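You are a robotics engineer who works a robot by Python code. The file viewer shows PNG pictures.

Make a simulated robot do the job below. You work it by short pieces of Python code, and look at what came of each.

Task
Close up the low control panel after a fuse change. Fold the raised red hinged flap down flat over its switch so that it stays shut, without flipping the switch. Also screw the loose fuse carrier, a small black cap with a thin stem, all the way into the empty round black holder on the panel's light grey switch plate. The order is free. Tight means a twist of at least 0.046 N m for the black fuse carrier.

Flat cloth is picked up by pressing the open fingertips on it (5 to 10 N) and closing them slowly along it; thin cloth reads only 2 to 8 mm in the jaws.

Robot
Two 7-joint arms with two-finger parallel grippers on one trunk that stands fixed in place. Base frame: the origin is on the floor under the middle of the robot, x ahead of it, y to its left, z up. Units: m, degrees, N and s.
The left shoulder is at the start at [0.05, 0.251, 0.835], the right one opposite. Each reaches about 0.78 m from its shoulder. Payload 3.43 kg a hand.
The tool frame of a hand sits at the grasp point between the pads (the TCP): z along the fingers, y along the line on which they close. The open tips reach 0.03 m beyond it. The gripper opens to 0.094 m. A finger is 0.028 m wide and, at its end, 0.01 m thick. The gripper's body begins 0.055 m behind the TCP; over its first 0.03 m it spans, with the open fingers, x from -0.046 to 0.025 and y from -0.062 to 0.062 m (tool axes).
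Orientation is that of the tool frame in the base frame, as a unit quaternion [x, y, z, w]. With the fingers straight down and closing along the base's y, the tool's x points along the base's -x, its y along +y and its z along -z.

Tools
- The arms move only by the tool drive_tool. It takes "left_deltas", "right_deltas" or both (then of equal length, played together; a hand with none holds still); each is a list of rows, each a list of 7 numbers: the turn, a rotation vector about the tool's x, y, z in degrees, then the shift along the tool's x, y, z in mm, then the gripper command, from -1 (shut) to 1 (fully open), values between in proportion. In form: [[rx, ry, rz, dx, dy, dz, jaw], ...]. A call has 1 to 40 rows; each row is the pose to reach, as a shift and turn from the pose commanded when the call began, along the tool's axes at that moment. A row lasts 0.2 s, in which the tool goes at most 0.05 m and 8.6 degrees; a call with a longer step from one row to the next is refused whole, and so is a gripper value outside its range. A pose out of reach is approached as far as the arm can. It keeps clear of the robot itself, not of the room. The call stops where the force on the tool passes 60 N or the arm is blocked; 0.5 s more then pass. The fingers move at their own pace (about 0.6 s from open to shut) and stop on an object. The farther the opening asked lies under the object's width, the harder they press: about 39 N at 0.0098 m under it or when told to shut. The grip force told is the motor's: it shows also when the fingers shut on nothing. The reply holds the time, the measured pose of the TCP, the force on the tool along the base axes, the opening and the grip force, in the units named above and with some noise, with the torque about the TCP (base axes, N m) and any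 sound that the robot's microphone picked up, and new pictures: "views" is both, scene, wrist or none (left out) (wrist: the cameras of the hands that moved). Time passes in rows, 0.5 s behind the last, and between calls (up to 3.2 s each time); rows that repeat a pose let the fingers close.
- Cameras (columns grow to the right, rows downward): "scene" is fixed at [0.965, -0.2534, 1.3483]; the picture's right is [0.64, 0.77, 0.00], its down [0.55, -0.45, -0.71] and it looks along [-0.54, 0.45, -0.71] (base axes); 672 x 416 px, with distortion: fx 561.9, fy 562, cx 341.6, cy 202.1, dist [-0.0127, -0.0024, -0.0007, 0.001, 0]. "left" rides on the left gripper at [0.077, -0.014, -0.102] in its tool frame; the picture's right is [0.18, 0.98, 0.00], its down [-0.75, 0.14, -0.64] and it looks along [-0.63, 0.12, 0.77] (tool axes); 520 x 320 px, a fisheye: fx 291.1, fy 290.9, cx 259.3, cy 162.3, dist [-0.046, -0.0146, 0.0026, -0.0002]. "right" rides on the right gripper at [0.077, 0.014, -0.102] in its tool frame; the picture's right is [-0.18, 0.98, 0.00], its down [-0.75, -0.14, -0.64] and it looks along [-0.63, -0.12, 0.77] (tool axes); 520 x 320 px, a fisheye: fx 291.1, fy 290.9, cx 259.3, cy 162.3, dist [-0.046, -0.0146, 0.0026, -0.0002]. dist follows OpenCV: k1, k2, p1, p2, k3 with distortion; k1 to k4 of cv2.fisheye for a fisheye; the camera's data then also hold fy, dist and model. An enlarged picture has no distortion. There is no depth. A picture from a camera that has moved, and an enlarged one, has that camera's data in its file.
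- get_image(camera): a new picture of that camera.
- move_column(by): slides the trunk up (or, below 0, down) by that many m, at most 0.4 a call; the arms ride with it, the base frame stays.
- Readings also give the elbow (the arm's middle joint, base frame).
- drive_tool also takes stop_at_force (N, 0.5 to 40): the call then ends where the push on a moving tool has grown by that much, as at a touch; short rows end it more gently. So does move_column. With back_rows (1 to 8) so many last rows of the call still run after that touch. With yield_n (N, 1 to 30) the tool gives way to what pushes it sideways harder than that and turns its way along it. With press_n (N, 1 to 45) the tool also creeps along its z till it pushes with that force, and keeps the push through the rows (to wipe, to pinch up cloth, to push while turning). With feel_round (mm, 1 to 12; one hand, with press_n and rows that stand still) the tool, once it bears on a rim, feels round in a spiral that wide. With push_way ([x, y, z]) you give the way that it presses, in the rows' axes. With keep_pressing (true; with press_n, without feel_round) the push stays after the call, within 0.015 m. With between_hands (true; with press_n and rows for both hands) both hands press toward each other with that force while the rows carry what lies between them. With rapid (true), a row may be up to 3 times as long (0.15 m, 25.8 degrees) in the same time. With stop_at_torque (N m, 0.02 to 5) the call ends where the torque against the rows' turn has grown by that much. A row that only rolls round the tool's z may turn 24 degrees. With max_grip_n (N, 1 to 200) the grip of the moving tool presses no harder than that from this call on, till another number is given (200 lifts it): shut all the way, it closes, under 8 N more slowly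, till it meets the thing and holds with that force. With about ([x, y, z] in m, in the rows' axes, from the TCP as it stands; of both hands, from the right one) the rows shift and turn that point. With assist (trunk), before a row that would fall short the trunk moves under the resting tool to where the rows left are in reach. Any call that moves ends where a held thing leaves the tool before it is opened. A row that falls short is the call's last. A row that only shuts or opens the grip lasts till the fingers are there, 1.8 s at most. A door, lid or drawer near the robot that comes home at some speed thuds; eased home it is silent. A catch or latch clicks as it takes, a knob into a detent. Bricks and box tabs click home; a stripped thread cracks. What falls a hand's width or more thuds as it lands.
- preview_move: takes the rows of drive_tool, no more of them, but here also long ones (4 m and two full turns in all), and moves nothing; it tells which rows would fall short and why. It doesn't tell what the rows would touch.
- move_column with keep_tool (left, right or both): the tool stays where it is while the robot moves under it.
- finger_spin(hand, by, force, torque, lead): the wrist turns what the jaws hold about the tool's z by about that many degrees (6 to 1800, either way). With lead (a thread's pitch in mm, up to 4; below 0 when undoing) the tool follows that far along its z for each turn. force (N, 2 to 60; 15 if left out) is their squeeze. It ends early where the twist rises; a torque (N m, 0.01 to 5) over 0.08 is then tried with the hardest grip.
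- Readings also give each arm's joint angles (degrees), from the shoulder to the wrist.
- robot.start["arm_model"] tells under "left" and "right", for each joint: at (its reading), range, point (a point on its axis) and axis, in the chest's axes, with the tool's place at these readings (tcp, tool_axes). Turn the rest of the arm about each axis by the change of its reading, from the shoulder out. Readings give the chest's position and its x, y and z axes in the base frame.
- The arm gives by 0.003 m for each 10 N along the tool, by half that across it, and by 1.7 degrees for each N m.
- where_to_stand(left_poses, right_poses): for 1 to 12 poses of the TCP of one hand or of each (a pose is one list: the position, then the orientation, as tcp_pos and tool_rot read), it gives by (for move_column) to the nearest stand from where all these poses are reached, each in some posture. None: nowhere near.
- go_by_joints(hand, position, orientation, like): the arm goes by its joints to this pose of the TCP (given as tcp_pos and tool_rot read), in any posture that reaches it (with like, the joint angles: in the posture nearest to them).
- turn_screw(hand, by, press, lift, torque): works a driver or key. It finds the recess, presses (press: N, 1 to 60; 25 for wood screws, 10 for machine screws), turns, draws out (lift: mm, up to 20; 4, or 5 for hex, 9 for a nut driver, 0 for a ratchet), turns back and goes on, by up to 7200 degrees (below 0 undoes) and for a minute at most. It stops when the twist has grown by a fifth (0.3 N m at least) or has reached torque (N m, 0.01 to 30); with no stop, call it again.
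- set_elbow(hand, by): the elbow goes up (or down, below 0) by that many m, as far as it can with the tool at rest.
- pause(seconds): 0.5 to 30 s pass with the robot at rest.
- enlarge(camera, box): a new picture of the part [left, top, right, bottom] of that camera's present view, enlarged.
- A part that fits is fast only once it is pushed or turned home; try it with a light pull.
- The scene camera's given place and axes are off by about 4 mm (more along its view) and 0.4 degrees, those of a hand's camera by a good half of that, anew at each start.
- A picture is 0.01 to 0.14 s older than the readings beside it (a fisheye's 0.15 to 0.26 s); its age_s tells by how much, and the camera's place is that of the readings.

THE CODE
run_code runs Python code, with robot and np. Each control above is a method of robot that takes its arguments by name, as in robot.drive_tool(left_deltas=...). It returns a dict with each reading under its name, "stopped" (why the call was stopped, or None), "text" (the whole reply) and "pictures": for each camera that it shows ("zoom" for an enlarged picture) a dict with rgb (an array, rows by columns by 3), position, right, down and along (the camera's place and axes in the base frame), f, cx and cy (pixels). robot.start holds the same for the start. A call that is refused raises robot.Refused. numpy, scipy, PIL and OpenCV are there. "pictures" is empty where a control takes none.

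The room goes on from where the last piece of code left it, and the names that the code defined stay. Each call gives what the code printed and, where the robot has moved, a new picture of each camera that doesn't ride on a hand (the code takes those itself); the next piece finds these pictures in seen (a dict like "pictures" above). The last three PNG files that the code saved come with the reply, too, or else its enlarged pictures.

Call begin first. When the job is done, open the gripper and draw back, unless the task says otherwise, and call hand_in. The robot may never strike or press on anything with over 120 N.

Request:
begin()

```text
The code runs in /workdir/runs/start0.
t: 0.0
left_tcp_pos: [0.2741, 0.3778, 0.7086]
left_tool_rot: [0.0, 1.0, 0.001, 0.0]
left_wrist_force: [-0.5, 0.5, -0.4]
left_wrist_torque: [-0.01, 0.01, 0.06]
left_grip_width: 0.094
left_gripper_force: 0.1
left_joint angles: [31.3, 101.8, -20.9, 134.2, -75.2, 90.7, -140.9]
left_elbow: [0.0396, 0.5418, 0.8905]
right_tcp_pos: [0.4018, 0.0325, 0.7374]
right_tool_rot: [0.0, 1.0, -0.001, 0.001]
right_wrist_force: [-0.3, -0.7, 0.7]
right_wrist_torque: [-0.01, 0.01, 0.03]
right_grip_width: 0.094
right_gripper_force: 0.1
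right_joint angles: [101.8, 3.3, -86.5, 84.2, -78.6, 95.3, -98.3]
right_elbow: [0.3409, -0.2518, 0.8991]
trunk travel left (down, up): [-0.05, 0.382]
chest position: [-0.0001, -0.0008, 0.8353]
chest axes: [[1.0, 0.0, 0.0], [0.0, 1.0, 0.0], [0.0, 0.0, 1.0]]
at 0 s; pictures: scene
```

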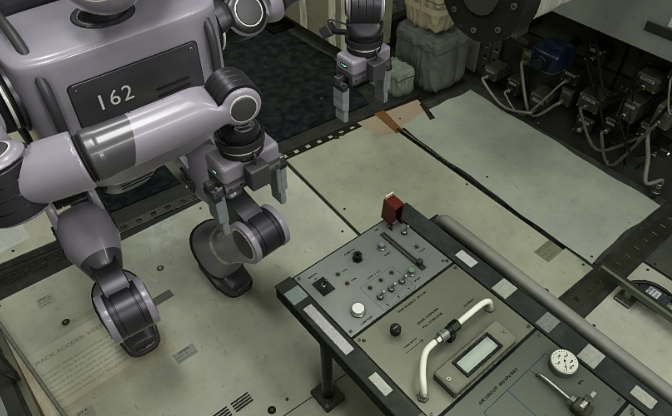

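```python
import numpy as np
from PIL import Image
print(robot.start.keys())
print(robot.start["arm_model"])
r=robot.enlarge(camera="scene", box=[280,180,480,350])
print(r["text"])
Image.fromarray(r["pictures"]["zoom"]["rgb"]).save("z.png")
for c in ["left","right"]:
    r=robot.get_image(camera=c)
    print(r["text"])
    p=r["pictures"][c]
    print({k:v for k,v in p.items() if k!="rgb"})
    Image.fromarray(p["rgb"]).save(c+".png")
```

```text
dict_keys(['stopped', 'text', 't', 'left_tcp_pos', 'left_tool_rot', 'left_wrist_force', 'left_wrist_torque', 'left_grip_width', 'left_gripper_force', 'left_joint angles', 'left_elbow', 'right_tcp_pos', 'right_tool_rot', 'right_wrist_force', 'right_wrist_torque', 'right_grip_width', 'right_gripper_force', 'right_joint angles', 'right_elbow', 'trunk travel left (down, up)', 'chest position', 'chest axes', 'pictures', 'arm_model'])
{'left': {'at': [31.27, 101.82, -20.9, 134.23, -75.2, 90.66, -140.94], 'range': [[-66.0, 170.0], [-23.0, 147.0], [-147.0, 147.0], [2.0, 144.0], [-164.0, 164.0], [-115.0, 115.0], [-172.0, 172.0]], 'point': [[0.05, 0.1867, 0.0], [0.05, 0.2511, 0.0], [0.0405, 0.3385, 0.0156], [0.0379, 0.5439, 0.0558], [0.1216, 0.5008, 0.062], [0.2736, 0.3774, 0.0643], [0.2736, 0.3774, 0.0093]], 'axis': [[0.0, -1.0, 0.0], [0.8547, 0.0, 0.5191], [0.1064, -0.9788, -0.1751], [0.1698, 0.1914, -0.9667], [-0.7762, 0.6304, -0.0115], [0.6304, 0.7763, 0.0001], [0.0, -0.0001, 1.0]], 'slides': [False, False, False, False, False, False, False], 'tcp': [0.2736, 0.3774, -0.1257], 'tool_axes': [[-1.0, 0.0003, 0.0], [0.0003, 1.0, 0.0001], [0.0, 0.0001, -1.0]]}, 'right': {'at': [101.81, 3.33, -86.49, 84.19, -78.64, 95.27, -98.25], 'range': [[-66.0, 170.0], [-23.0, 147.0], [-147.0, 147.0], [2.0, 144.0], [-164.0, 164.0], [-115.0, 115.0], [-172.0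, 172.0]], 'point': [[0.05, -0.1867, 0.0], [0.05, -0.2511, 0.0], [0.1372, -0.2563, 0.0182], [0.3417, -0.2485, 0.0623], [0.3742, -0.1609, 0.0747], [0.4022, 0.0321, 0.0927], [0.4022, 0.0321, 0.0377]], 'axis': [[0.0, -1.0, 0.0], [0.2047, 0.0, -0.9788], [0.9772, -0.0581, 0.2044], [-0.2078, -0.0611, 0.9763], [0.143, 0.9854, 0.0921], [-0.9896, 0.1436, 0.0001], [-0.0001, 0.0002, -1.0]], 'slides': [False, False, False, False, False, False, False], 'tcp': [0.4022, 0.0322, -0.0973], 'tool_axes': [[-1.0, 0.0001, 0.0001], [0.0001, 1.0, 0.0002], [-0.0001, 0.0002, -1.0]]}}
2.44 times; it has an f, cx and cy of its own
taken
{'position': array([0.1968, 0.3633, 0.8126]), 'right': array([-1.829e-01,  9.832e-01,  8.000e-04]), 'down': array([0.7539, 0.1398, 0.642 ]), 'along': array([ 0.631 ,  0.118 , -0.7668]), 'f': 291.1, 'cx': 259.3, 'cy': 162.3, 'fy': 290.9, 'dist': array([-0.046 , -0.0146,  0.0026, -0.0002]), 'model': 'fisheye', 'age_s': 0.194}
taken
{'position': array([0.3242, 0.0471, 0.8382]), 'right': array([ 0.1854,  0.9827, -0.0012]), 'down': array([ 0.7527, -0.1412,  0.6431]), 'along': array([ 0.6318, -0.12  , -0.7658]), 'f': 291.1, 'cx': 259.3, 'cy': 162.3, 'fy': 290.9, 'dist': array([-0.046 , -0.0146,  0.0026, -0.0002]), 'model': 'fisheye', 'age_s': 0.24}
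at 0 s; pictures: z.png, left.png, right.png
```

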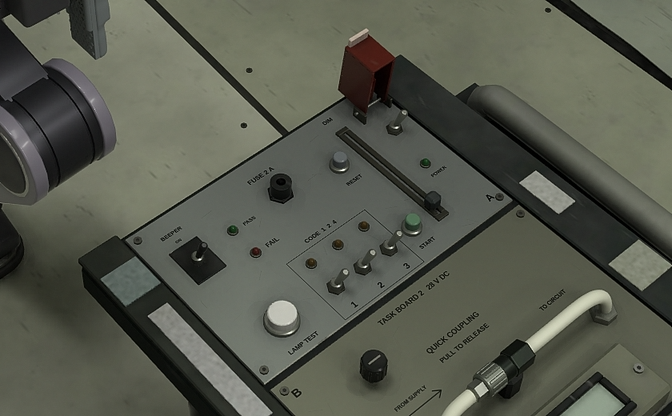

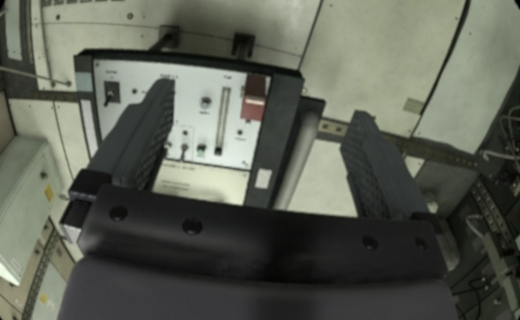

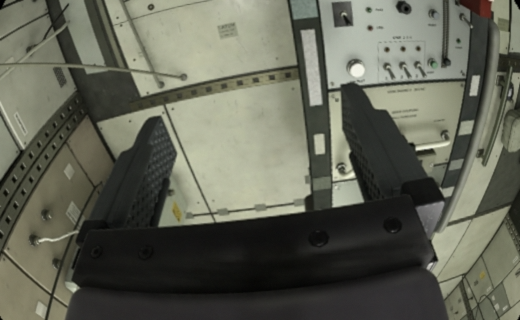

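```python
import cv2
from scipy.spatial.transform import Rotation as Rot
def zoom(cam,box,name):
    r=robot.enlarge(camera=cam, box=box)
    p=r["pictures"]["zoom"]
    Image.fromarray(p["rgb"]).save(name)
    return p
Z1=zoom("scene",[365,180,435,240],"z1.png")
Z2=zoom("scene",[325,235,395,285],"z2.png")
Z3=zoom("scene",[360,305,430,355],"z3.png")
for z in (Z1,Z2,Z3): print({k:v for k,v in z.items() if k!="rgb"}, z["rgb"].shape)
print({k:v for k,v in robot.start["pictures"]["scene"].items() if k!="rgb"})
```

```text
{'position': array([ 0.965 , -0.2534,  1.3483]), 'right': array([0.639 , 0.7692, 0.    ]), 'down': array([ 0.545 , -0.4527, -0.7058]), 'along': array([-0.5429,  0.4509, -0.7085]), 'f': 3893.7, 'cx': -68.8, 'cy': 153.0, 'age_s': 0.101} (416, 672, 3)
{'position': array([ 0.965 , -0.2534,  1.3483]), 'right': array([0.639 , 0.7692, 0.    ]), 'down': array([ 0.545 , -0.4527, -0.7058]), 'along': array([-0.5429,  0.4509, -0.7085]), 'f': 4672.4, 'cx': 183.0, 'cy': -273.9, 'age_s': 0.101} (416, 672, 3)
{'position': array([ 0.965 , -0.2534,  1.3483]), 'right': array([0.639 , 0.7692, 0.    ]), 'down': array([ 0.545 , -0.4527, -0.7058]), 'along': array([-0.5429,  0.4509, -0.7085]), 'f': 4664.6, 'cx': -107.5, 'cy': -855.0, 'age_s': 0.101} (416, 672, 3)
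{'position': array([ 0.965 , -0.2534,  1.3483]), 'right': array([0.639 , 0.7692, 0.    ]), 'down': array([ 0.545 , -0.4527, -0.7058]), 'along': array([-0.5429,  0.4509, -0.7085]), 'f': 561.9, 'cx': 341.6, 'cy': 202.1, 'fy': 562.0, 'dist': array([-0.0127, -0.0024, -0.0007,  0.001 ,  0.    ]), 'model': 'radial', 'age_s': 0.101}
at 0 s; pictures: z1.png, z2.png, z3.png
```

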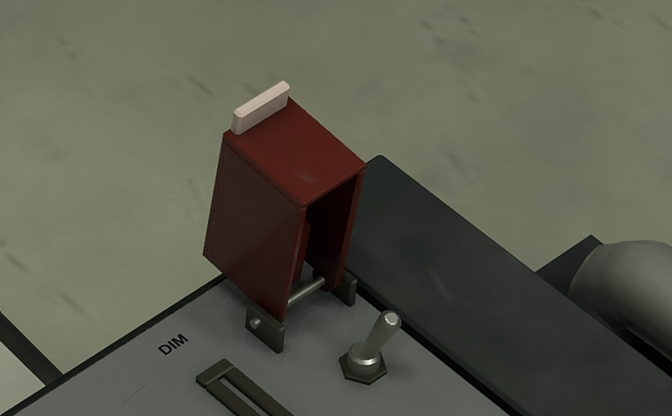

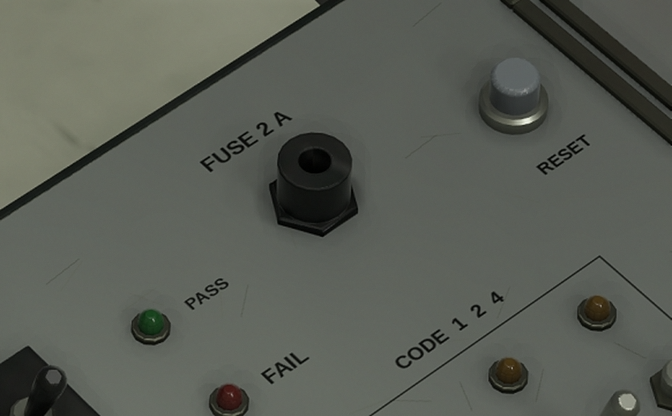

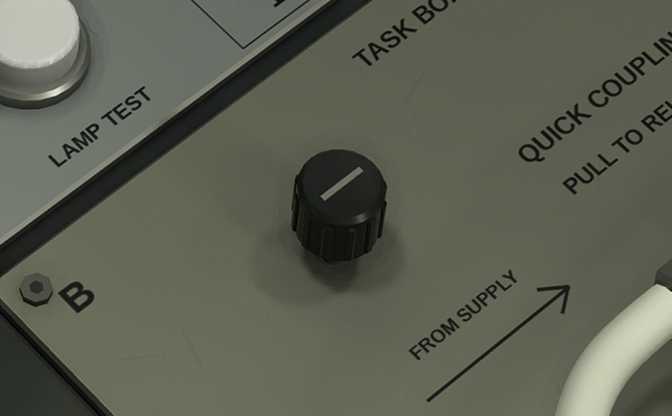

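```python
Z4=zoom("scene",[340,250,672,416],"z1.png")
Z5=zoom("scene",[270,240,400,350],"z2.png")
Z6=zoom("scene",[340,190,450,300],"z3.png")
```

```text
at 0 s; pictures: z1.png, z2.png, z3.png
```

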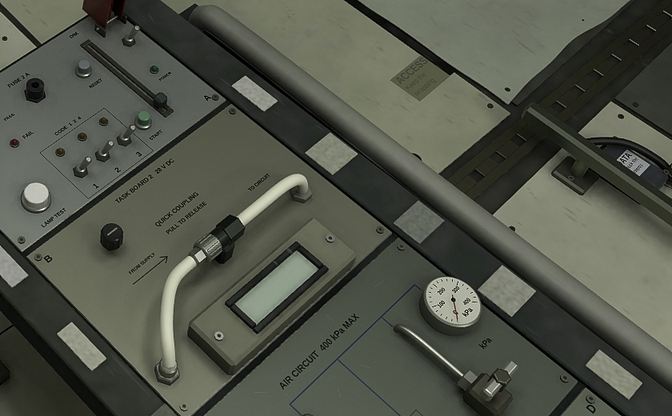

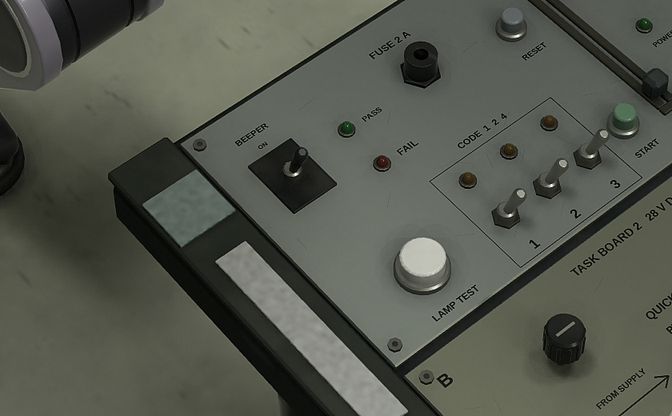

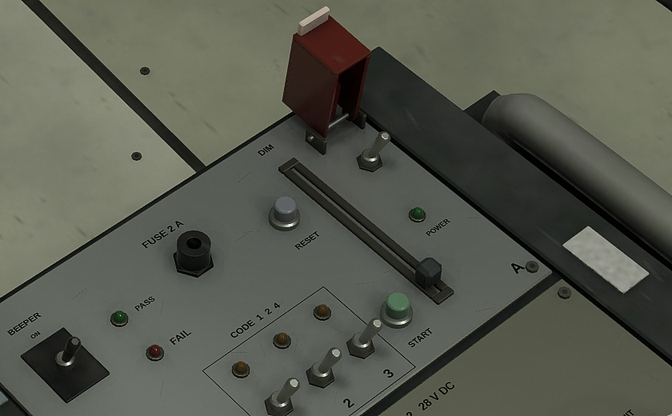

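```python
def ray(p,u,v):
    if p.get("model")=="fisheye":
        K=np.array([[p["f"],0,p["cx"]],[0,p["fy"],p["cy"]],[0,0,1]])
        x,y=cv2.fisheye.undistortPoints(np.array([[[u,v]]],float),K,np.array(p["dist"],float)).ravel()
    elif p.get("model")=="radial":
        K=np.array([[p["f"],0,p["cx"]],[0,p["fy"],p["cy"]],[0,0,1]])
        x,y=cv2.undistortPoints(np.array([[[u,v]]],float),K,np.array(p["dist"],float)).ravel()
    else:
        x=(u-p["cx"])/p["f"]; y=(v-p["cy"])/p["f"]
    d=x*np.array(p["right"])+y*np.array(p["down"])+np.array(p["along"])
    return np.array(p["position"],float), d/np.linalg.norm(d)
def tri(*obs):
    A=np.zeros((3,3));b=np.zeros(3);rs=[ray(*o) for o in obs]
    for o,d in rs:
        M=np.eye(3)-np.outer(d,d);A+=M;b+=M@o
    X=np.linalg.solve(A,b)
    return X,[round(float(np.linalg.norm(np.cross(X-o,d)))*1000,2) for o,d in rs]
def onz(p,u,v,z):
    o,d=ray(p,u,v);return o+d*(z-o[2])/d[2]
def proj(p,X):
    d=np.array(X)-p["position"];c=np.array([d@p["right"],d@p["down"],d@p["along"]])
    if p.get("model")=="fisheye":
        K=np.array([[p["f"],0,p["cx"]],[0,p["fy"],p["cy"]],[0,0,1]])
        return cv2.fisheye.projectPoints(c.reshape(1,1,3),np.zeros(3),np.zeros(3),K,np.array(p["dist"],float))[0].ravel()
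    if p.get("model")=="radial":
        K=np.array([[p["f"],0,p["cx"]],[0,p["fy"],p["cy"]],[0,0,1]])
        return cv2.projectPoints(c.reshape(1,1,3),np.zeros(3),np.zeros(3),K,np.array(p["dist"],float))[0].ravel()
    return np.array([p["cx"]+p["f"]*c[0]/c[2],p["cy"]+p["f"]*c[1]/c[2]])
np.set_printoptions(precision=4,suppress=True)
ZL=zoom("left",[80,50,290,190],"z1.png")
ZR=zoom("right",[310,0,500,120],"z2.png")
for z in (ZL,ZR): print({k:v for k,v in z.items() if k!="rgb"}, z["rgb"].shape)
```

```text
{'position': array([0.1968, 0.3633, 0.8126]), 'right': array([-0.1829,  0.9832,  0.0008]), 'down': array([0.7539, 0.1398, 0.642 ]), 'along': array([ 0.631 ,  0.118 , -0.7668]), 'f': 577.4, 'cx': 454.9, 'cy': 369.9, 'age_s': 0.194} (520, 520, 3)
{'position': array([0.3242, 0.0471, 0.8382]), 'right': array([ 0.1854,  0.9827, -0.0012]), 'down': array([ 0.7527, -0.1412,  0.6431]), 'along': array([ 0.6318, -0.12  , -0.7658]), 'f': 388.4, 'cx': -69.3, 'cy': 487.3, 'age_s': 0.24} (520, 520, 3)
at 0 s; pictures: z1.png, z2.png
```

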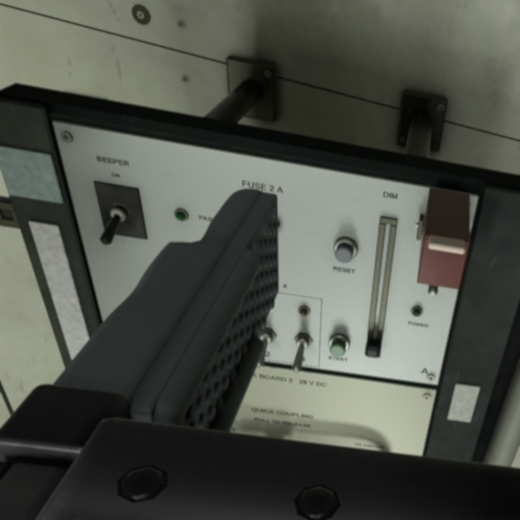

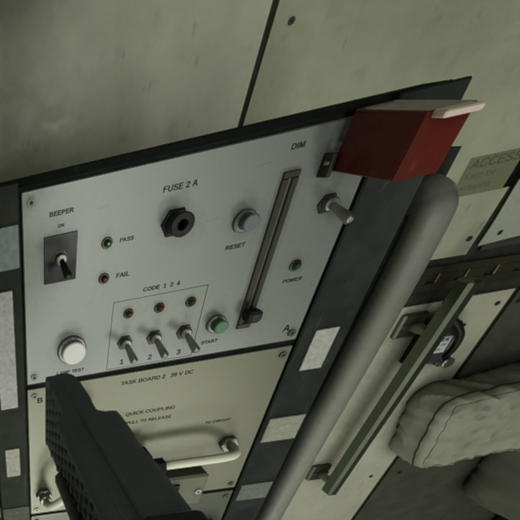

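```python
print("TL",tri((Z5,199,145),(ZL,67,136),(ZR,30,203)))
print("A",tri((Z6,532,267),(ZL,431,376),(ZR,292,335)))
print("BL",tri((Z5,394,345),(ZR,34,376)))
print("PASS",tri((Z5,346,128),(ZL,181,214),(ZR,107,243)))
print("POWER",tri((Z6,417,213),(ZL,417,311),(ZR,295,265)))
print("holder",tri((Z2,314,160),(ZR,182,225)))
print("reset",tri((Z2,516,77),(ZR,251,221),(ZL,345,253)))
print("tab",tri((Z1,262,97),(ZL,448,245),(ZR,462,108)))
print("switch tip",tri((Z1,391,319),(ZR,350,219)))
print("switch base",tri((Z1,363,362),(ZR,327,204)))
```

```text
TL (array([0.368 , 0.1294, 0.4165]), [2.21, 3.29, 2.26])
A (array([0.5319, 0.4002, 0.4179]), [3.23, 4.03, 3.42])
BL (array([0.53  , 0.1283, 0.4186]), [0.96, 0.96])
PASS (array([0.4111, 0.1983, 0.4178]), [2.35, 3.27, 2.16])
POWER (array([0.4627, 0.3779, 0.4179]), [2.82, 4.42, 3.3])
holder (array([0.4059, 0.253 , 0.4357]), [0.94, 0.94])
reset (array([0.4154, 0.3182, 0.4269]), [2.65, 2.54, 3.78])
tab (array([0.3605, 0.3869, 0.4938]), [2.77, 3.5, 2.77])
switch tip (array([0.4245, 0.3818, 0.4489]), [0.78, 0.78])
switch base (array([0.4159, 0.3807, 0.4217]), [1.16, 1.16])
at 0 s; pictures: none, as the robot has not moved
```

```python
for z in (0.44,0.45,0.46): print(onz(Z3,342,185,z))
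S={"last":robot.start}
def upd(r):
    if "left_tcp_pos" in r: S["last"]=r
    return r
def pose(h):
    r=S["last"];return np.array(r[h+"_tcp_pos"],float),Rot.from_quat(r[h+"_tool_rot"])
JAW={"left":1.0,"right":1.0}
DOWN=Rot.from_quat([0,1,0,0])
def rows_to(h,pos=None,R=None,jaw=None,step=0.03,astep=6,hold=1):
    p0,R0=pose(h)
    pos=p0 if pos is None else np.array(pos,float)
    R=R0 if R is None else R
    j=JAW[h] if jaw is None else jaw
    d=R0.inv().apply(pos-p0); rv=(R0.inv()*R).as_rotvec(degrees=True)
    n=int(max(1,np.ceil(np.linalg.norm(d)/step),np.ceil(np.linalg.norm(rv)/astep)))
    rows=[[*(rv*k/n),*(d*1000*k/n),j] for k in range(1,n+1)]
    rows+= [rows[-1]]*hold
    return [[float(x) for x in r] for r in rows]
def brief(r,h):
    p,R=pose(h)
    print(h,"t",r.get("t"),"pos",p,"z",R.apply([0,0,1]),"y",R.apply([0,1,0]),"F",r[h+"_wrist_force"],"T",r[h+"_wrist_torque"],"w",r[h+"_grip_width"],"g",r[h+"_gripper_force"],"stopped",r["stopped"])
def move(h,pos=None,R=None,jaw=None,step=0.03,astep=6,hold=1,views="none",**kw):
    rows=rows_to(h,pos,R,jaw,step,astep,hold)
    if jaw is not None: JAW[h]=jaw
    r=upd(robot.drive_tool(**{h+"_deltas":rows},views=views,**kw))
    brief(r,h);return r
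def pic(c,name=None):
    p=robot.get_image(camera=c)["pictures"][c]
    if name: Image.fromarray(p["rgb"]).save(name)
    return p
def zat(cam,X,half,name):
    p=pic(cam);u,v=proj(p,X);H,W=p["rgb"].shape[:2]
    b=[int(max(0,u-half)),int(max(0,v-half)),int(min(W,u+half)),int(min(H,v+half))]
    return zoom(cam,b,name)
print(robot.preview_move(left_deltas=rows_to("left",[0.56,0.22,0.58],DOWN))["text"])
print(robot.preview_move(right_deltas=rows_to("right",[0.42,-0.08,0.74],DOWN))["text"])
```

```text
[0.5876 0.1915 0.44  ]
[0.5917 0.1866 0.45  ]
[0.5959 0.1817 0.46  ]
every row is in reach
every row is in reach
at 0 s; pictures: scene
```

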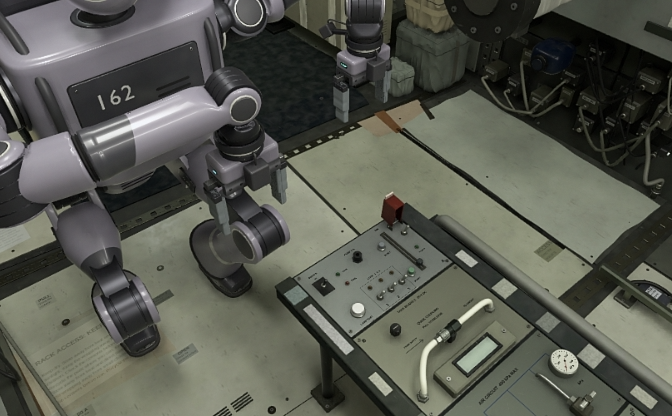

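```python
move("right",[0.42,-0.08,0.74],DOWN)
move("left",[0.45,0.30,0.66],DOWN)
move("left",[0.57,0.19,0.55],DOWN)
P=pic("left","left.png")
CAP=np.array([0.592,0.187,0.45])
C1=zat("left",CAP,40,"z1.png")
print({k:v for k,v in C1.items() if k!="rgb"})
```

```text
right t 1.2 pos [ 0.4219 -0.0794  0.7398] z [ 0.002  0.002 -1.   ] y [-0.     1.     0.002] F [-0.2, 0.7, 0.3] T [-0.02, 0.01, -0.03] w 0.094 g 0.1 stopped None
left t 3.2 pos [0.4505 0.2982 0.6591] z [-0.002  0.004 -1.   ] y [0.    1.    0.004] F [0.0, -0.3, -0.5] T [0.0, 0.0, 0.0] w 0.094 g 0.0 stopped None
left t 5.1 pos [0.5682 0.1889 0.5536] z [-0.002 -0.006 -1.   ] y [ 0.002  1.    -0.006] F [0.0, -0.5, -0.4] T [0.03, -0.01, 0.01] w 0.094 g 0.0 stopped None
{'position': array([0.4914, 0.1752, 0.6558]), 'right': array([-0.1842,  0.9829, -0.0021]), 'down': array([0.753 , 0.1426, 0.6424]), 'along': array([ 0.6317,  0.1167, -0.7664]), 'f': 1722.3, 'cx': 319.3, 'cy': 699.6, 'age_s': 0.197}
at 5 s; pictures: scene, left.png, z1.png
```

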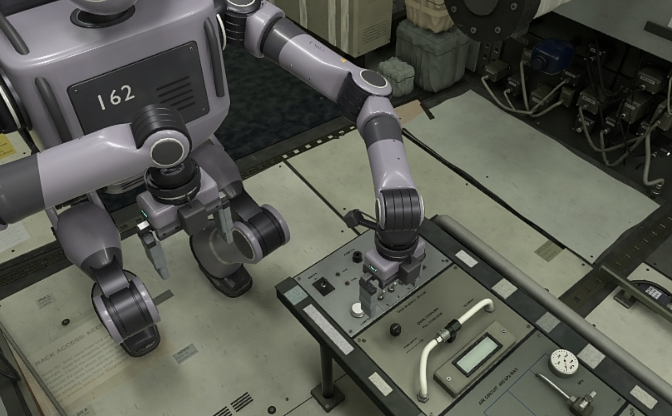

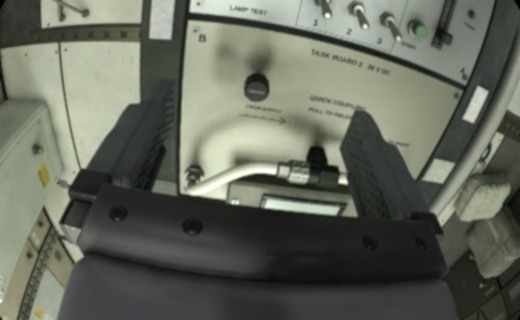

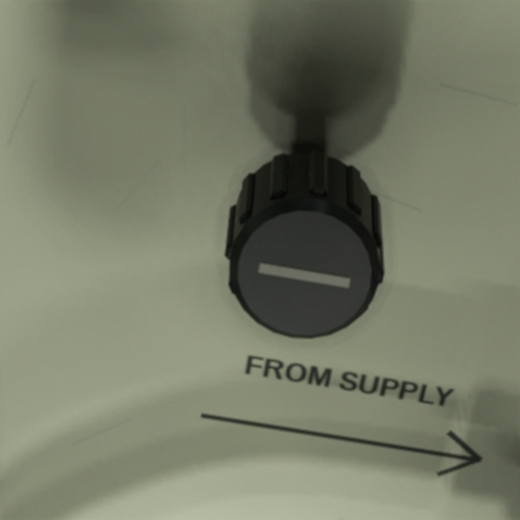

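```python
print(tri((Z3,342,184),(C1,304,275.5)))
move("left",[0.62,0.19,0.53],DOWN,hold=2)
C2=zat("left",CAP,40,"z1.png")
move("left",[0.53,0.19,0.52],DOWN,hold=2)
C3=zat("left",CAP+[0,0,-0.01],45,"z2.png")
P=pic("left","left.png")
```

```text
(array([0.5912, 0.1898, 0.4477]), [1.96, 1.96])
left t 6.3 pos [0.62   0.1927 0.5277] z [ 0.002  0.    -1.   ] y [0. 1. 0.] F [-0.2, -0.2, -0.4] T [0.0, 0.01, 0.01] w 0.094 g 0.1 stopped None
left t 7.6 pos [0.5301 0.1897 0.5218] z [ 0.004  0.    -1.   ] y [-0.002  1.    -0.   ] F [0.3, 0.3, -0.4] T [0.04, 0.0, -0.06] w 0.094 g 0.1 stopped None
at 8 s; pictures: scene, z1.png, z2.png, left.png
```

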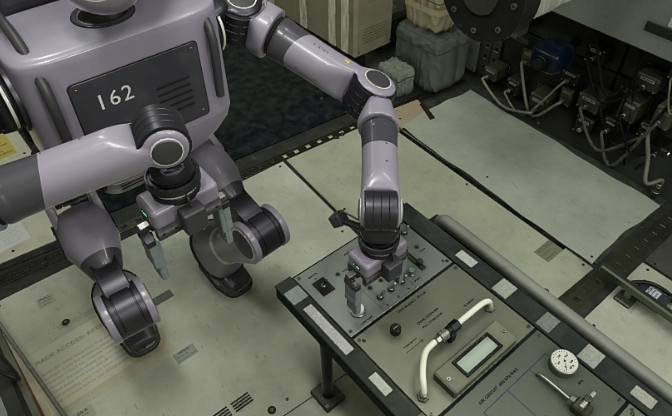

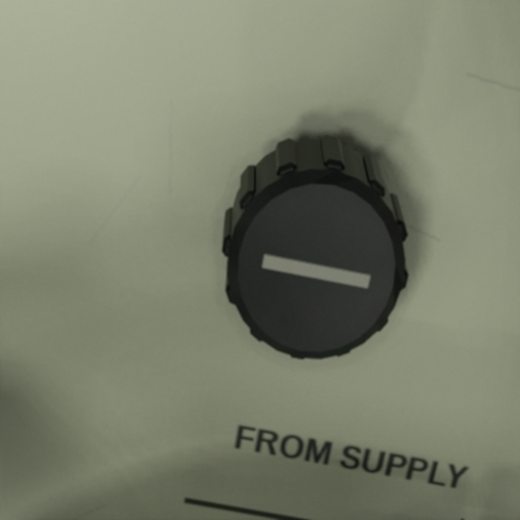

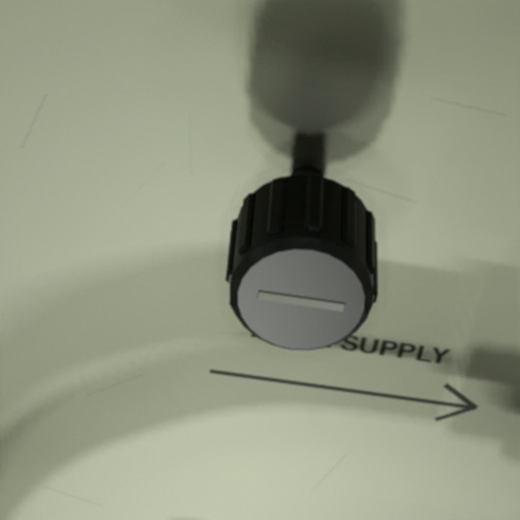

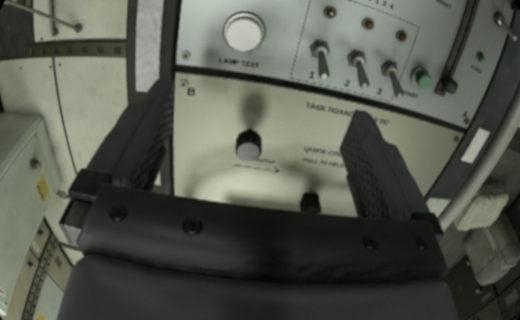

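```python
print("cap",tri((C1,304,275.5),(C2,316,271.5),(C3,301,301)))
print("tail",tri((C1,202,415),(C2,185,500),(C3,210,371)))
print("tip",tri((C1,482,459),(C3,477,407)))
print(S["last"]["left_joint angles"])
def yawR(a): return Rot.from_euler("z",a,degrees=True)*DOWN
HOLD=np.array([0.406,0.253,0.435])
move("left",[0.406,0.253,0.54],DOWN,hold=2)
move("left",[0.406,0.253,0.51],DOWN,hold=2)
print(S["last"]["left_joint angles"])
H1=zat("left",HOLD,45,"z1.png"); H1["pose"]=pose("left")
P=pic("left","left.png")
for a in (-90,90,-150,150):
    print(a,robot.preview_move(left_deltas=rows_to("left",[0.406,0.253,0.54],yawR(a),astep=8))["text"])
```

```text
cap (array([0.5916, 0.1923, 0.4474]), [0.97, 0.8, 0.38])
tail (array([0.6325, 0.1829, 0.4173]), [0.99, 0.87, 0.43])
tip (array([0.6366, 0.2295, 0.4115]), [0.22, 0.22])
[66.3, 26.8, -73.7, 71.3, -111.7, 87.7, -138.0]
left t 9.1 pos [0.4053 0.2525 0.5403] z [ 0.004 -0.002 -1.   ] y [ 0.     1.    -0.002] F [-0.4, 0.6, 0.1] T [-0.01, 0.02, 0.01] w 0.094 g 0.1 stopped None
left t 10.0 pos [0.4062 0.2526 0.5076] z [-0.004  0.006 -1.   ] y [0.002 1.    0.006] F [0.1, -0.3, 0.3] T [0.01, 0.02, -0.02] w 0.094 g 0.0 stopped None
[55.4, 50.9, -72.5, 106.6, -113.1, 86.7, -126.9]
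-90 left hand would fall short: row 8, 9, 10, 11, 12, 13 (row 8: joint 7 at its end (1 is at the shoulder); short by 0.004 m and 7.0 degrees; another posture of the arm reaches the last pose; with assist the robot looks for a place from which the rows are in reach)
90 every row is in reach
-150 left hand would fall short: row 7, 8, 9, 10, 11, 12, 13, 14, 15, 16, 17, 18, 19, 20 (row 7: joint 7 at its end (1 is at the shoulder); short by 0.001 m and 3.0 degrees; another posture of the arm reaches the last pose; with assist the robot looks for a place from which the rows are in reach)
150 every row is in reach
at 10 s; pictures: scene, z1.png, left.png
```

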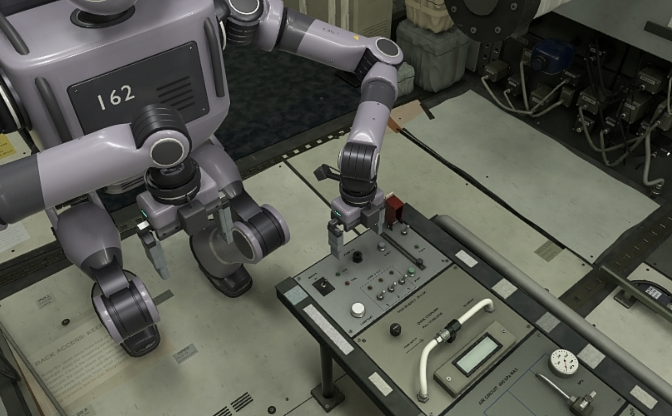

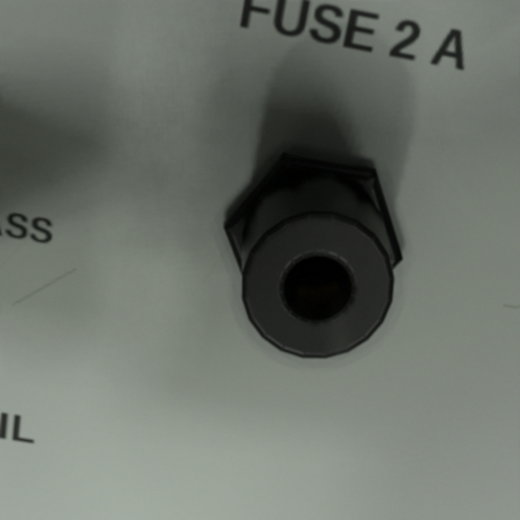

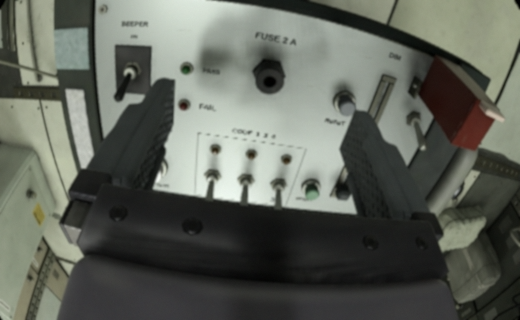

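```python
move("left",[0.406,0.253,0.52],yawR(90),astep=8,hold=3)
H2=zat("left",HOLD,45,"z1.png"); H2["pose"]=pose("left")
print(robot.preview_move(left_deltas=rows_to("left",[0.406,0.253,0.52],yawR(179),astep=8))["text"])
move("left",[0.406,0.253,0.52],yawR(179),astep=8,hold=3)
H3=zat("left",HOLD,45,"z2.png"); H3["pose"]=pose("left")
P3=pic("left","left.png")
print(S["last"]["left_joint angles"])
```

```text
left t 13.1 pos [0.4075 0.253  0.5204] z [-0.0071 -0.0071 -1.    ] y [-1.     -0.0014  0.0071] F [-0.4, 0.5, -0.2] T [-0.02, 0.0, 0.01] w 0.094 g 0.1 stopped None
every row is in reach
left t 16.2 pos [0.4061 0.2528 0.5216] z [ 0.004  0.002 -1.   ] y [-0.018  -0.9998 -0.002 ] F [0.7, -0.6, -0.1] T [-0.01, -0.03, 0.05] w 0.094 g 0.2 stopped None
[40.3, 45.8, -50.3, 108.2, -121.3, 99.1, 46.9]
at 16 s; pictures: scene, z1.png, z2.png, left.png
```

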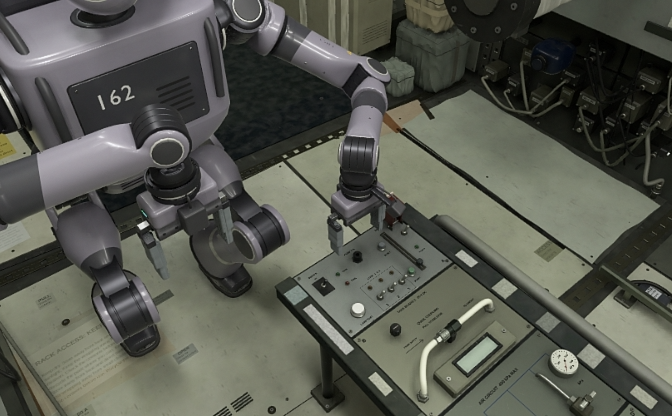

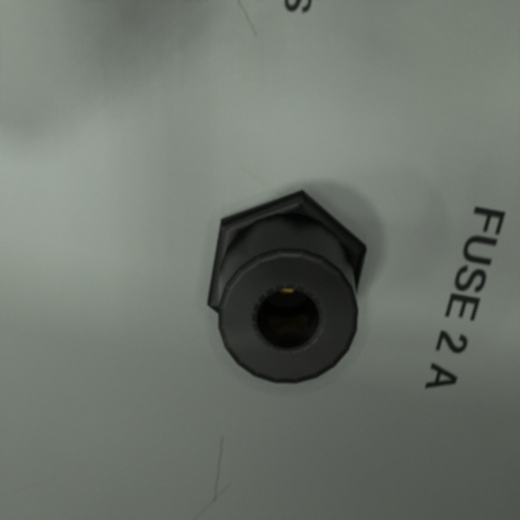

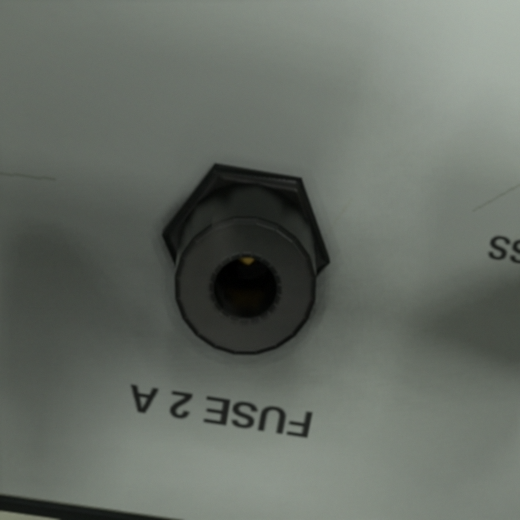

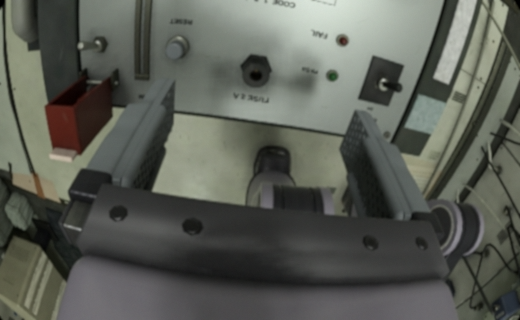

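```python
obs=[(H1,318,286),(H2,288,318),(H3,245.5,286)]
print(tri(*obs))
for z in (0.430,0.433,0.436):
    print(z,[onz(*o,z)[:2] for o in obs])
for i in range(4):
    p=pic("left");print(p["position"],p["along"],p["right"])
for i in range(3):
    r=upd(robot.pause(seconds=0.5));brief(r,"left")
p=pic("left");print(p["position"],p["along"],p["right"])
for H in (H1,H2,H3):
    p0,R0=H["pose"];print(R0.inv().apply(H["position"]-p0),R0.inv().apply(H["along"]),R0.inv().apply(H["right"]))
```

```text
(array([0.4039, 0.2571, 0.4364]), [2.68, 2.22, 2.54])
0.43 [array([0.4075, 0.2606]), array([0.4011, 0.2592]), array([0.4031, 0.2549])]
0.433 [array([0.4062, 0.2602]), array([0.4015, 0.2579]), array([0.4043, 0.255 ])]
0.436 [array([0.4049, 0.2598]), array([0.4018, 0.2567]), array([0.4056, 0.2552])]
[0.4829 0.2657 0.6245] [-0.6298 -0.1049 -0.7697] [ 0.1671 -0.9859 -0.0024]
[0.4829 0.2657 0.6245] [-0.6298 -0.1049 -0.7697] [ 0.1671 -0.9859 -0.0024]
[0.4829 0.2657 0.6245] [-0.6298 -0.1049 -0.7697] [ 0.1671 -0.9859 -0.0024]
[0.4829 0.2657 0.6245] [-0.6298 -0.1049 -0.7697] [ 0.1671 -0.9859 -0.0024]
left t 16.7 pos [0.4061 0.2529 0.5216] z [ 0.004  0.002 -1.   ] y [-0.02   -0.9998 -0.002 ] F [0.2, 0.2, -0.8] T [0.02, -0.03, 0.01] w 0.094 g 0.0 stopped None
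left t 17.2 pos [0.4061 0.2529 0.5216] z [ 0.006   0.0019 -1.    ] y [-0.02   -0.9998 -0.0021] F [-1.0, 1.0, -0.1] T [0.0, 0.03, -0.01] w 0.094 g 0.1 stopped None
left t 17.7 pos [0.4061 0.253  0.5216] z [ 0.004  0.002 -1.   ] y [-0.02   -0.9998 -0.002 ] F [-0.8, 0.1, -0.4] T [0.01, 0.0, 0.02] w 0.094 g 0.0 stopped None
[0.483  0.2657 0.6245] [-0.6298 -0.1038 -0.7698] [ 0.166  -0.9861 -0.0029]
[ 0.0758 -0.0145 -0.1031] [-0.6294  0.1201  0.7676] [0.1889 0.982  0.0011]
[ 0.0778 -0.0138 -0.1032] [-0.6319  0.1176  0.7661] [ 0.1829  0.9831 -0.0001]
[ 0.077  -0.0145 -0.1026] [-0.6309  0.1178  0.767 ] [0.1848 0.9827 0.0011]
at 18 s; pictures: scene
```

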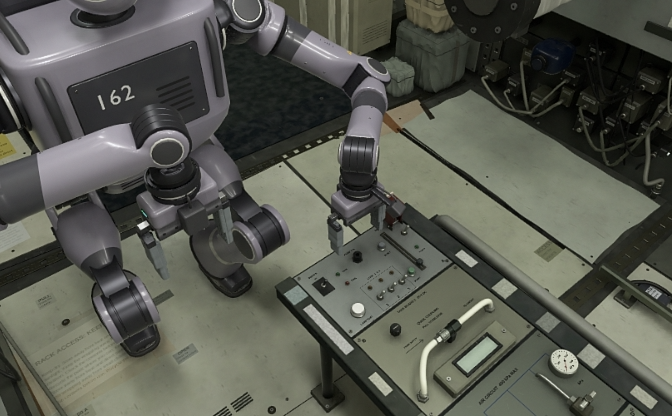

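```python
HOLD=np.array([0.4048,0.2575,0.435]); CAP=np.array([0.5916,0.1898,0.4474])
RS=Rot.from_euler("x",60,degrees=True)*yawR(90)
print(RS.as_matrix())
def tcp_for_cam(c,R,h="right"): return np.array(c)-R.apply([0.077,0.014 if h=="right" else -0.014,-0.102])
for c in ([0.58,-0.10,0.49],[0.39,-0.07,0.49]):
    t=tcp_for_cam(c,RS);print(t)
    print(robot.preview_move(right_deltas=rows_to("right",t,RS,astep=7))["text"])
```

```text
[[-0.    -1.     0.   ]
 [-0.5    0.     0.866]
 [-0.866  0.    -0.5  ]]
[0.594  0.0268 0.5057]
right hand would fall short: row 9, 10, 11, 12, 13, 14, 15, 16 (row 9: joint 7 at its end (1 is at the shoulder); short by 0.005 m and 2.0 degrees; the last pose is in reach with the trunk moved by -0.05 m; with assist the robot looks for a place from which the rows are in reach)
[0.404  0.0568 0.5057]
every row is in reach
at 18 s; pictures: scene
```

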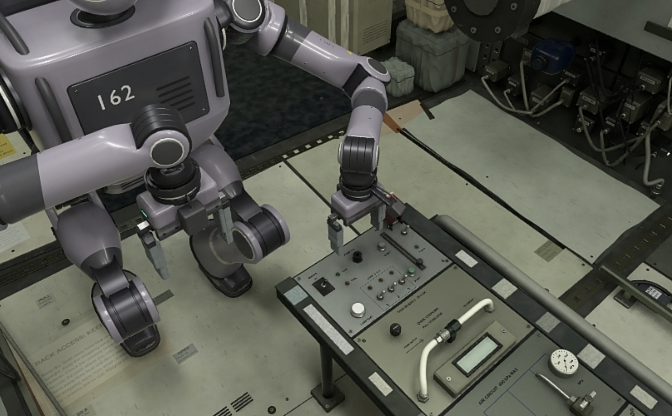

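```python
def sideR(a,tilt=60): return Rot.from_euler("z",a,degrees=True)*Rot.from_euler("x",tilt,degrees=True)*yawR(90)
R=sideR(-25); t=tcp_for_cam([0.47,-0.07,0.49],R);print(t)
print(robot.preview_move(right_deltas=rows_to("right",t+[0,-0.02,0.05],R,astep=7))["text"])
move("right",t+[0,-0.02,0.05],R,astep=7)
move("right",t,R,hold=2)
print(S["last"]["right_joint angles"])
move("left",[0.50,0.22,0.55],yawR(180))
move("left",[CAP[0],CAP[1],0.52],yawR(180),jaw=-0.2,hold=3)
pic("right","right.png")
R1=zat("right",CAP+[0,0,-0.005],42,"z1.png")
pic("left","left.png")
```

```text
[0.5363 0.039  0.5057]
every row is in reach
right t 21.1 pos [0.5364 0.0176 0.5561] z [ 0.3632  0.7845 -0.5026] y [-0.907   0.4211  0.0018] F [0.4, 0.8, 0.5] T [0.03, 0.01, -0.03] w 0.094 g 0.0 stopped None
right t 22.0 pos [0.5348 0.0408 0.5055] z [ 0.3686  0.7848 -0.4982] y [-0.9068  0.4216 -0.0067] F [0.0, 0.9, -0.3] T [0.01, -0.06, -0.01] w 0.094 g 0.0 stopped None
[80.8, 12.4, -125.0, 71.8, -109.0, -8.5, -160.7]
left t 23.5 pos [0.5001 0.219  0.55  ] z [ 0.     0.002 -1.   ] y [-0.004 -1.    -0.002] F [0.3, -0.6, -0.5] T [-0.03, -0.02, 0.02] w 0.094 g 0.1 stopped None
left t 25.0 pos [0.5928 0.1901 0.5193] z [ 0.  0. -1.] y [ 0.006 -1.     0.   ] F [0.2, 0.2, -0.3] T [0.01, 0.0, 0.0] w 0.0374 g 0.0 stopped None
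at 25 s; pictures: scene, right.png, z1.png, left.png
```

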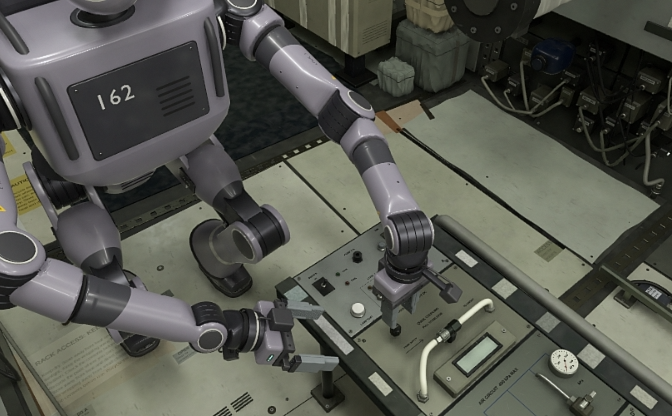

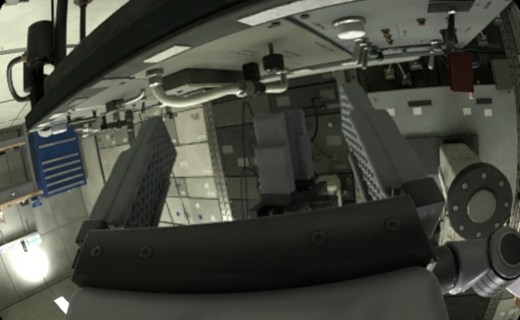

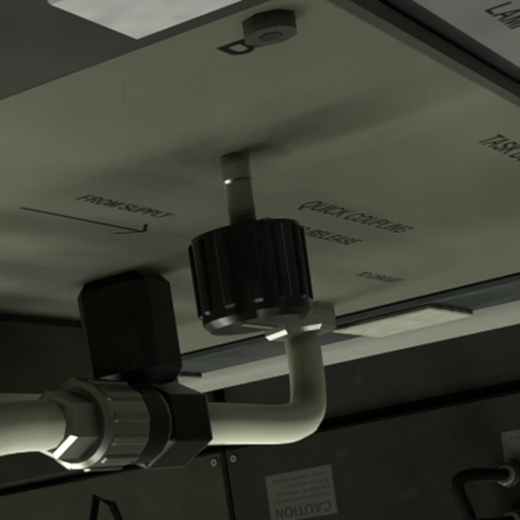

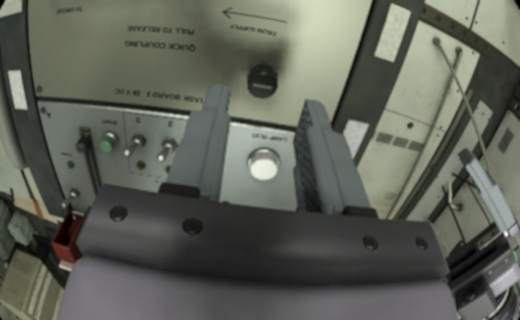

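```python
print("top",tri((R1,258,326),(C1,304,275.5),(C2,316,271.5)))
o,d=ray(R1,258,326); dist=np.linalg.norm((CAP-o)[:2])
def atdist(p,u,v,X):
    o,d=ray(p,u,v);return o+d*np.linalg.norm((X-o)[:2])/np.linalg.norm(d[:2])
for n,(u,v) in dict(top=(258,326),stemfoot=(235,157),capL=(189,246),capR=(304,229),capL2=(199,312),capR2=(313,297),sL=(223,175),sR=(250,172)).items(): print(n,atdist(R1,u,v,CAP))
move("left",[CAP[0],CAP[1],0.49],yawR(180),hold=3)
C4=zat("left",CAP,80,"z1.png");C4["pose"]=pose("left")
R2=zat("right",CAP+[0,0,0.005],42,"z2.png")
```

```text
top (array([0.5919, 0.1918, 0.4492]), [1.67, 0.52, 1.53])
top [0.5925 0.1894 0.4499]
stemfoot [0.5924 0.1894 0.4205]
capL [0.6017 0.1847 0.4341]
capR [0.583  0.1938 0.4347]
capL2 [0.6016 0.1847 0.4457]
capR2 [0.583  0.1938 0.4465]
sL [0.5947 0.1883 0.4232]
sR [0.5904 0.1904 0.4235]
left t 25.9 pos [0.591  0.1898 0.4912] z [ 0.  0. -1.] y [ 0.006 -1.     0.   ] F [0.3, 0.3, 0.4] T [0.01, 0.0, 0.01] w 0.0374 g 0.1 stopped None
at 26 s; pictures: scene, z1.png, z2.png
```

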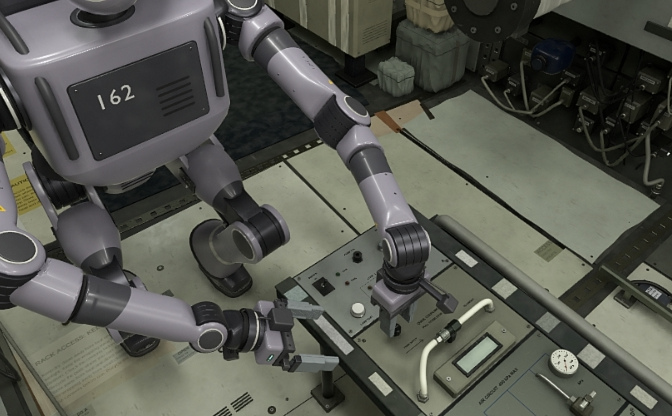

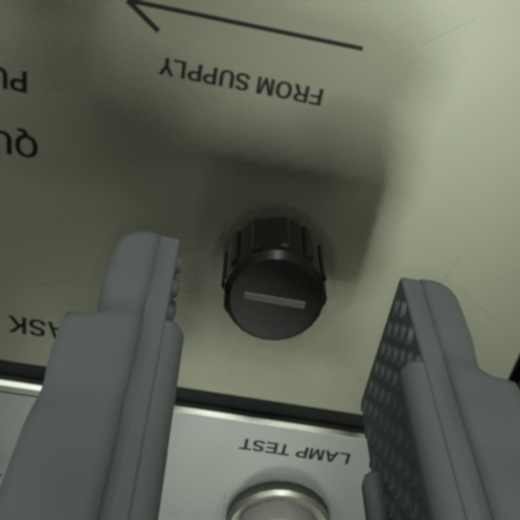

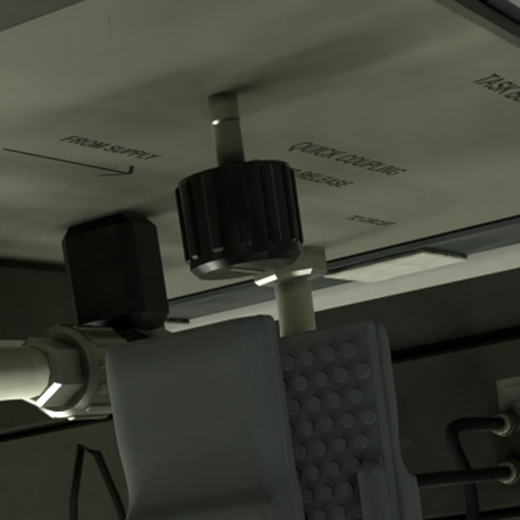

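```python
def totool(X,ps): return ps[1].inv().apply(np.array(X)-ps[0])
def on_toolplane(p,u,v,ps,ax,val):
    o,d=ray(p,u,v);o=totool(o,ps);d=ps[1].inv().apply(d);return o+d*(val-o[ax])/d[ax]
ps=C4["pose"]
for uv in [(179,239),(403,279)]:
    print(on_toolplane(C4,*uv,ps,0,0.014),on_toolplane(C4,*uv,ps,2,0.03))
for z in (0.446,0.4475,0.449):
    print(z,onz(C4,275,300,z),totool(onz(C4,275,300,z),ps),onz(C2,316,271.5,z),onz(C1,304,275.5,z))
# right cam: finger corners
print("near inner -x corner",on_toolplane(R2,275,318,ps,1,0.0187))
print("near outer +x corner",on_toolplane(R2,105,350,ps,1,0.0287))
print("far inner -x corner",on_toolplane(R2,376,321,ps,1,-0.0187))
print("cap top",on_toolplane(R2,246,270,ps,1,0.0))
```

```text
[ 0.014  -0.0166  0.0301] [ 0.014  -0.0166  0.03  ]
[0.014  0.0226 0.0295] [0.0138 0.0228 0.03  ]
0.446 [0.5885 0.1865 0.446 ] [-0.0026  0.0033  0.0452] [0.5916 0.1931 0.446 ] [0.593  0.1917 0.446 ]
0.4475 [0.5893 0.1867 0.4475] [-0.0018  0.0031  0.0437] [0.5912 0.193  0.4475] [0.5923 0.1916 0.4475]
0.449 [0.5901 0.1868 0.449 ] [-0.0009  0.003   0.0422] [0.5908 0.1928 0.449 ] [0.5916 0.1915 0.449 ]
near inner -x corner [-0.0115  0.0187  0.0302]
near outer +x corner [0.0157 0.0287 0.03  ]
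far inner -x corner [-0.0137 -0.0187  0.0301]
cap top [0.0018 0.     0.0415]
at 26 s; pictures: none, as the robot has not moved
```

```python
def rel(h,d,rv=(0,0,0),n=4,jaw=None,hold=2,**kw):
    j=JAW[h] if jaw is None else jaw; JAW[h]=j
    rows=[[*(np.array(rv,float)*k/n),*(np.array(d,float)*k/n),j] for k in range(1,n+1)]
    rows+=[rows[-1]]*hold
    rows=[[float(x) for x in r] for r in rows]
    r=upd(robot.drive_tool(**{h+"_deltas":rows},views="none",**kw));brief(r,h);return r
r=rel("left",[0,0,24],n=6,hold=3)
C5=zat("left",CAP,80,"z1.png");C5["pose"]=pose("left")
R3=zat("right",CAP+[0,0,0.0],42,"z2.png")
```

```text
left t 27.8 pos [0.5909 0.1896 0.4664] z [ 0.  0. -1.] y [ 0.006 -1.     0.   ] F [0.2, 0.8, 0.3] T [0.01, 0.01, -0.02] w 0.0374 g 0.1 stopped None
at 28 s; pictures: scene, z1.png, z2.png
```

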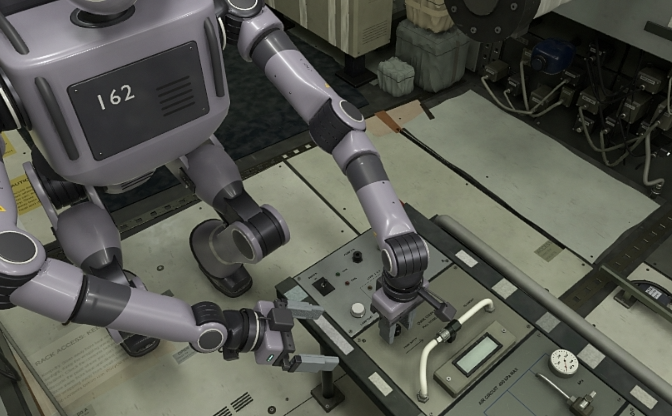

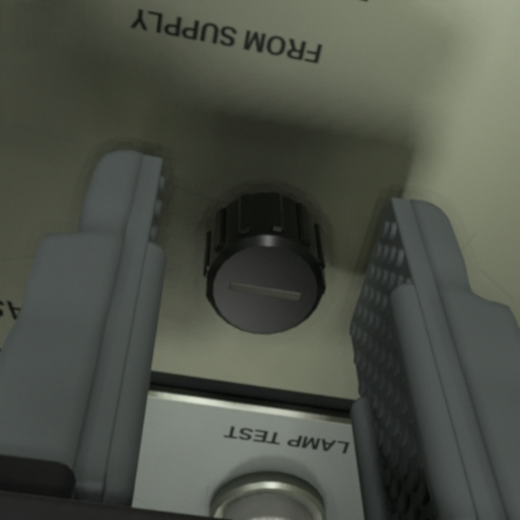

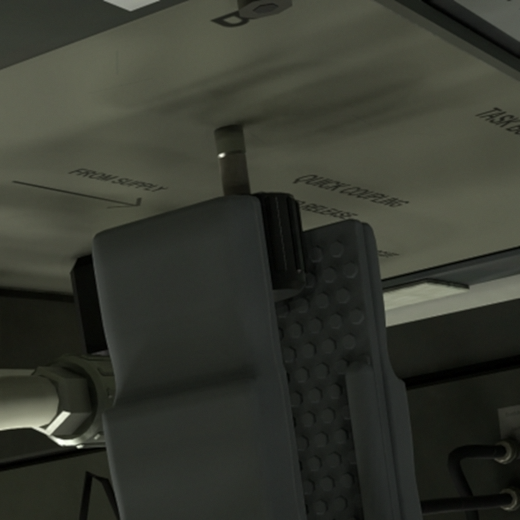

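```python
ps=C5["pose"]
print(on_toolplane(C5,265.5,291,ps,2,0.0167), on_toolplane(C5,163,157,ps,2,0.03), on_toolplane(C5,393,198,ps,2,0.03))
def w2j(w): return 2*w/0.094-1
rows=[[0,0,0,0,0,0,w2j(w)] for w in (0.033,0.029,0.025,0.025)]
r=upd(robot.drive_tool(left_deltas=rows,views="none",max_grip_n=6));brief(r,"left")
r=upd(robot.drive_tool(left_deltas=[[0,0,0,0,0,0,-1]]*6,views="none",max_grip_n=6));brief(r,"left")
JAW["left"]=-1
C6=zat("left",CAP,80,"z1.png");C6["pose"]=pose("left")
R4=zat("right",CAP+[0,0,0.0],42,"z2.png")
```

```text
[-0.0006  0.0009  0.0167] [ 0.0135 -0.0188  0.03  ] [0.0132 0.0204 0.03  ]
left t 30.0 pos [0.5919 0.1905 0.4665] z [ 0.    -0.002 -1.   ] y [ 0.    -1.     0.002] F [0.2, -0.5, 0.3] T [0.01, 0.0, -0.01] w 0.0252 g 0.0 stopped None
left t 32.6 pos [0.5919 0.1905 0.4665] z [ 0.    -0.002 -1.   ] y [ 0.    -1.     0.002] F [-0.1, 0.4, -0.4] T [0.01, 0.0, 0.0] w 0.0191 g 7.4 stopped None
at 33 s; pictures: scene, z1.png, z2.png
```

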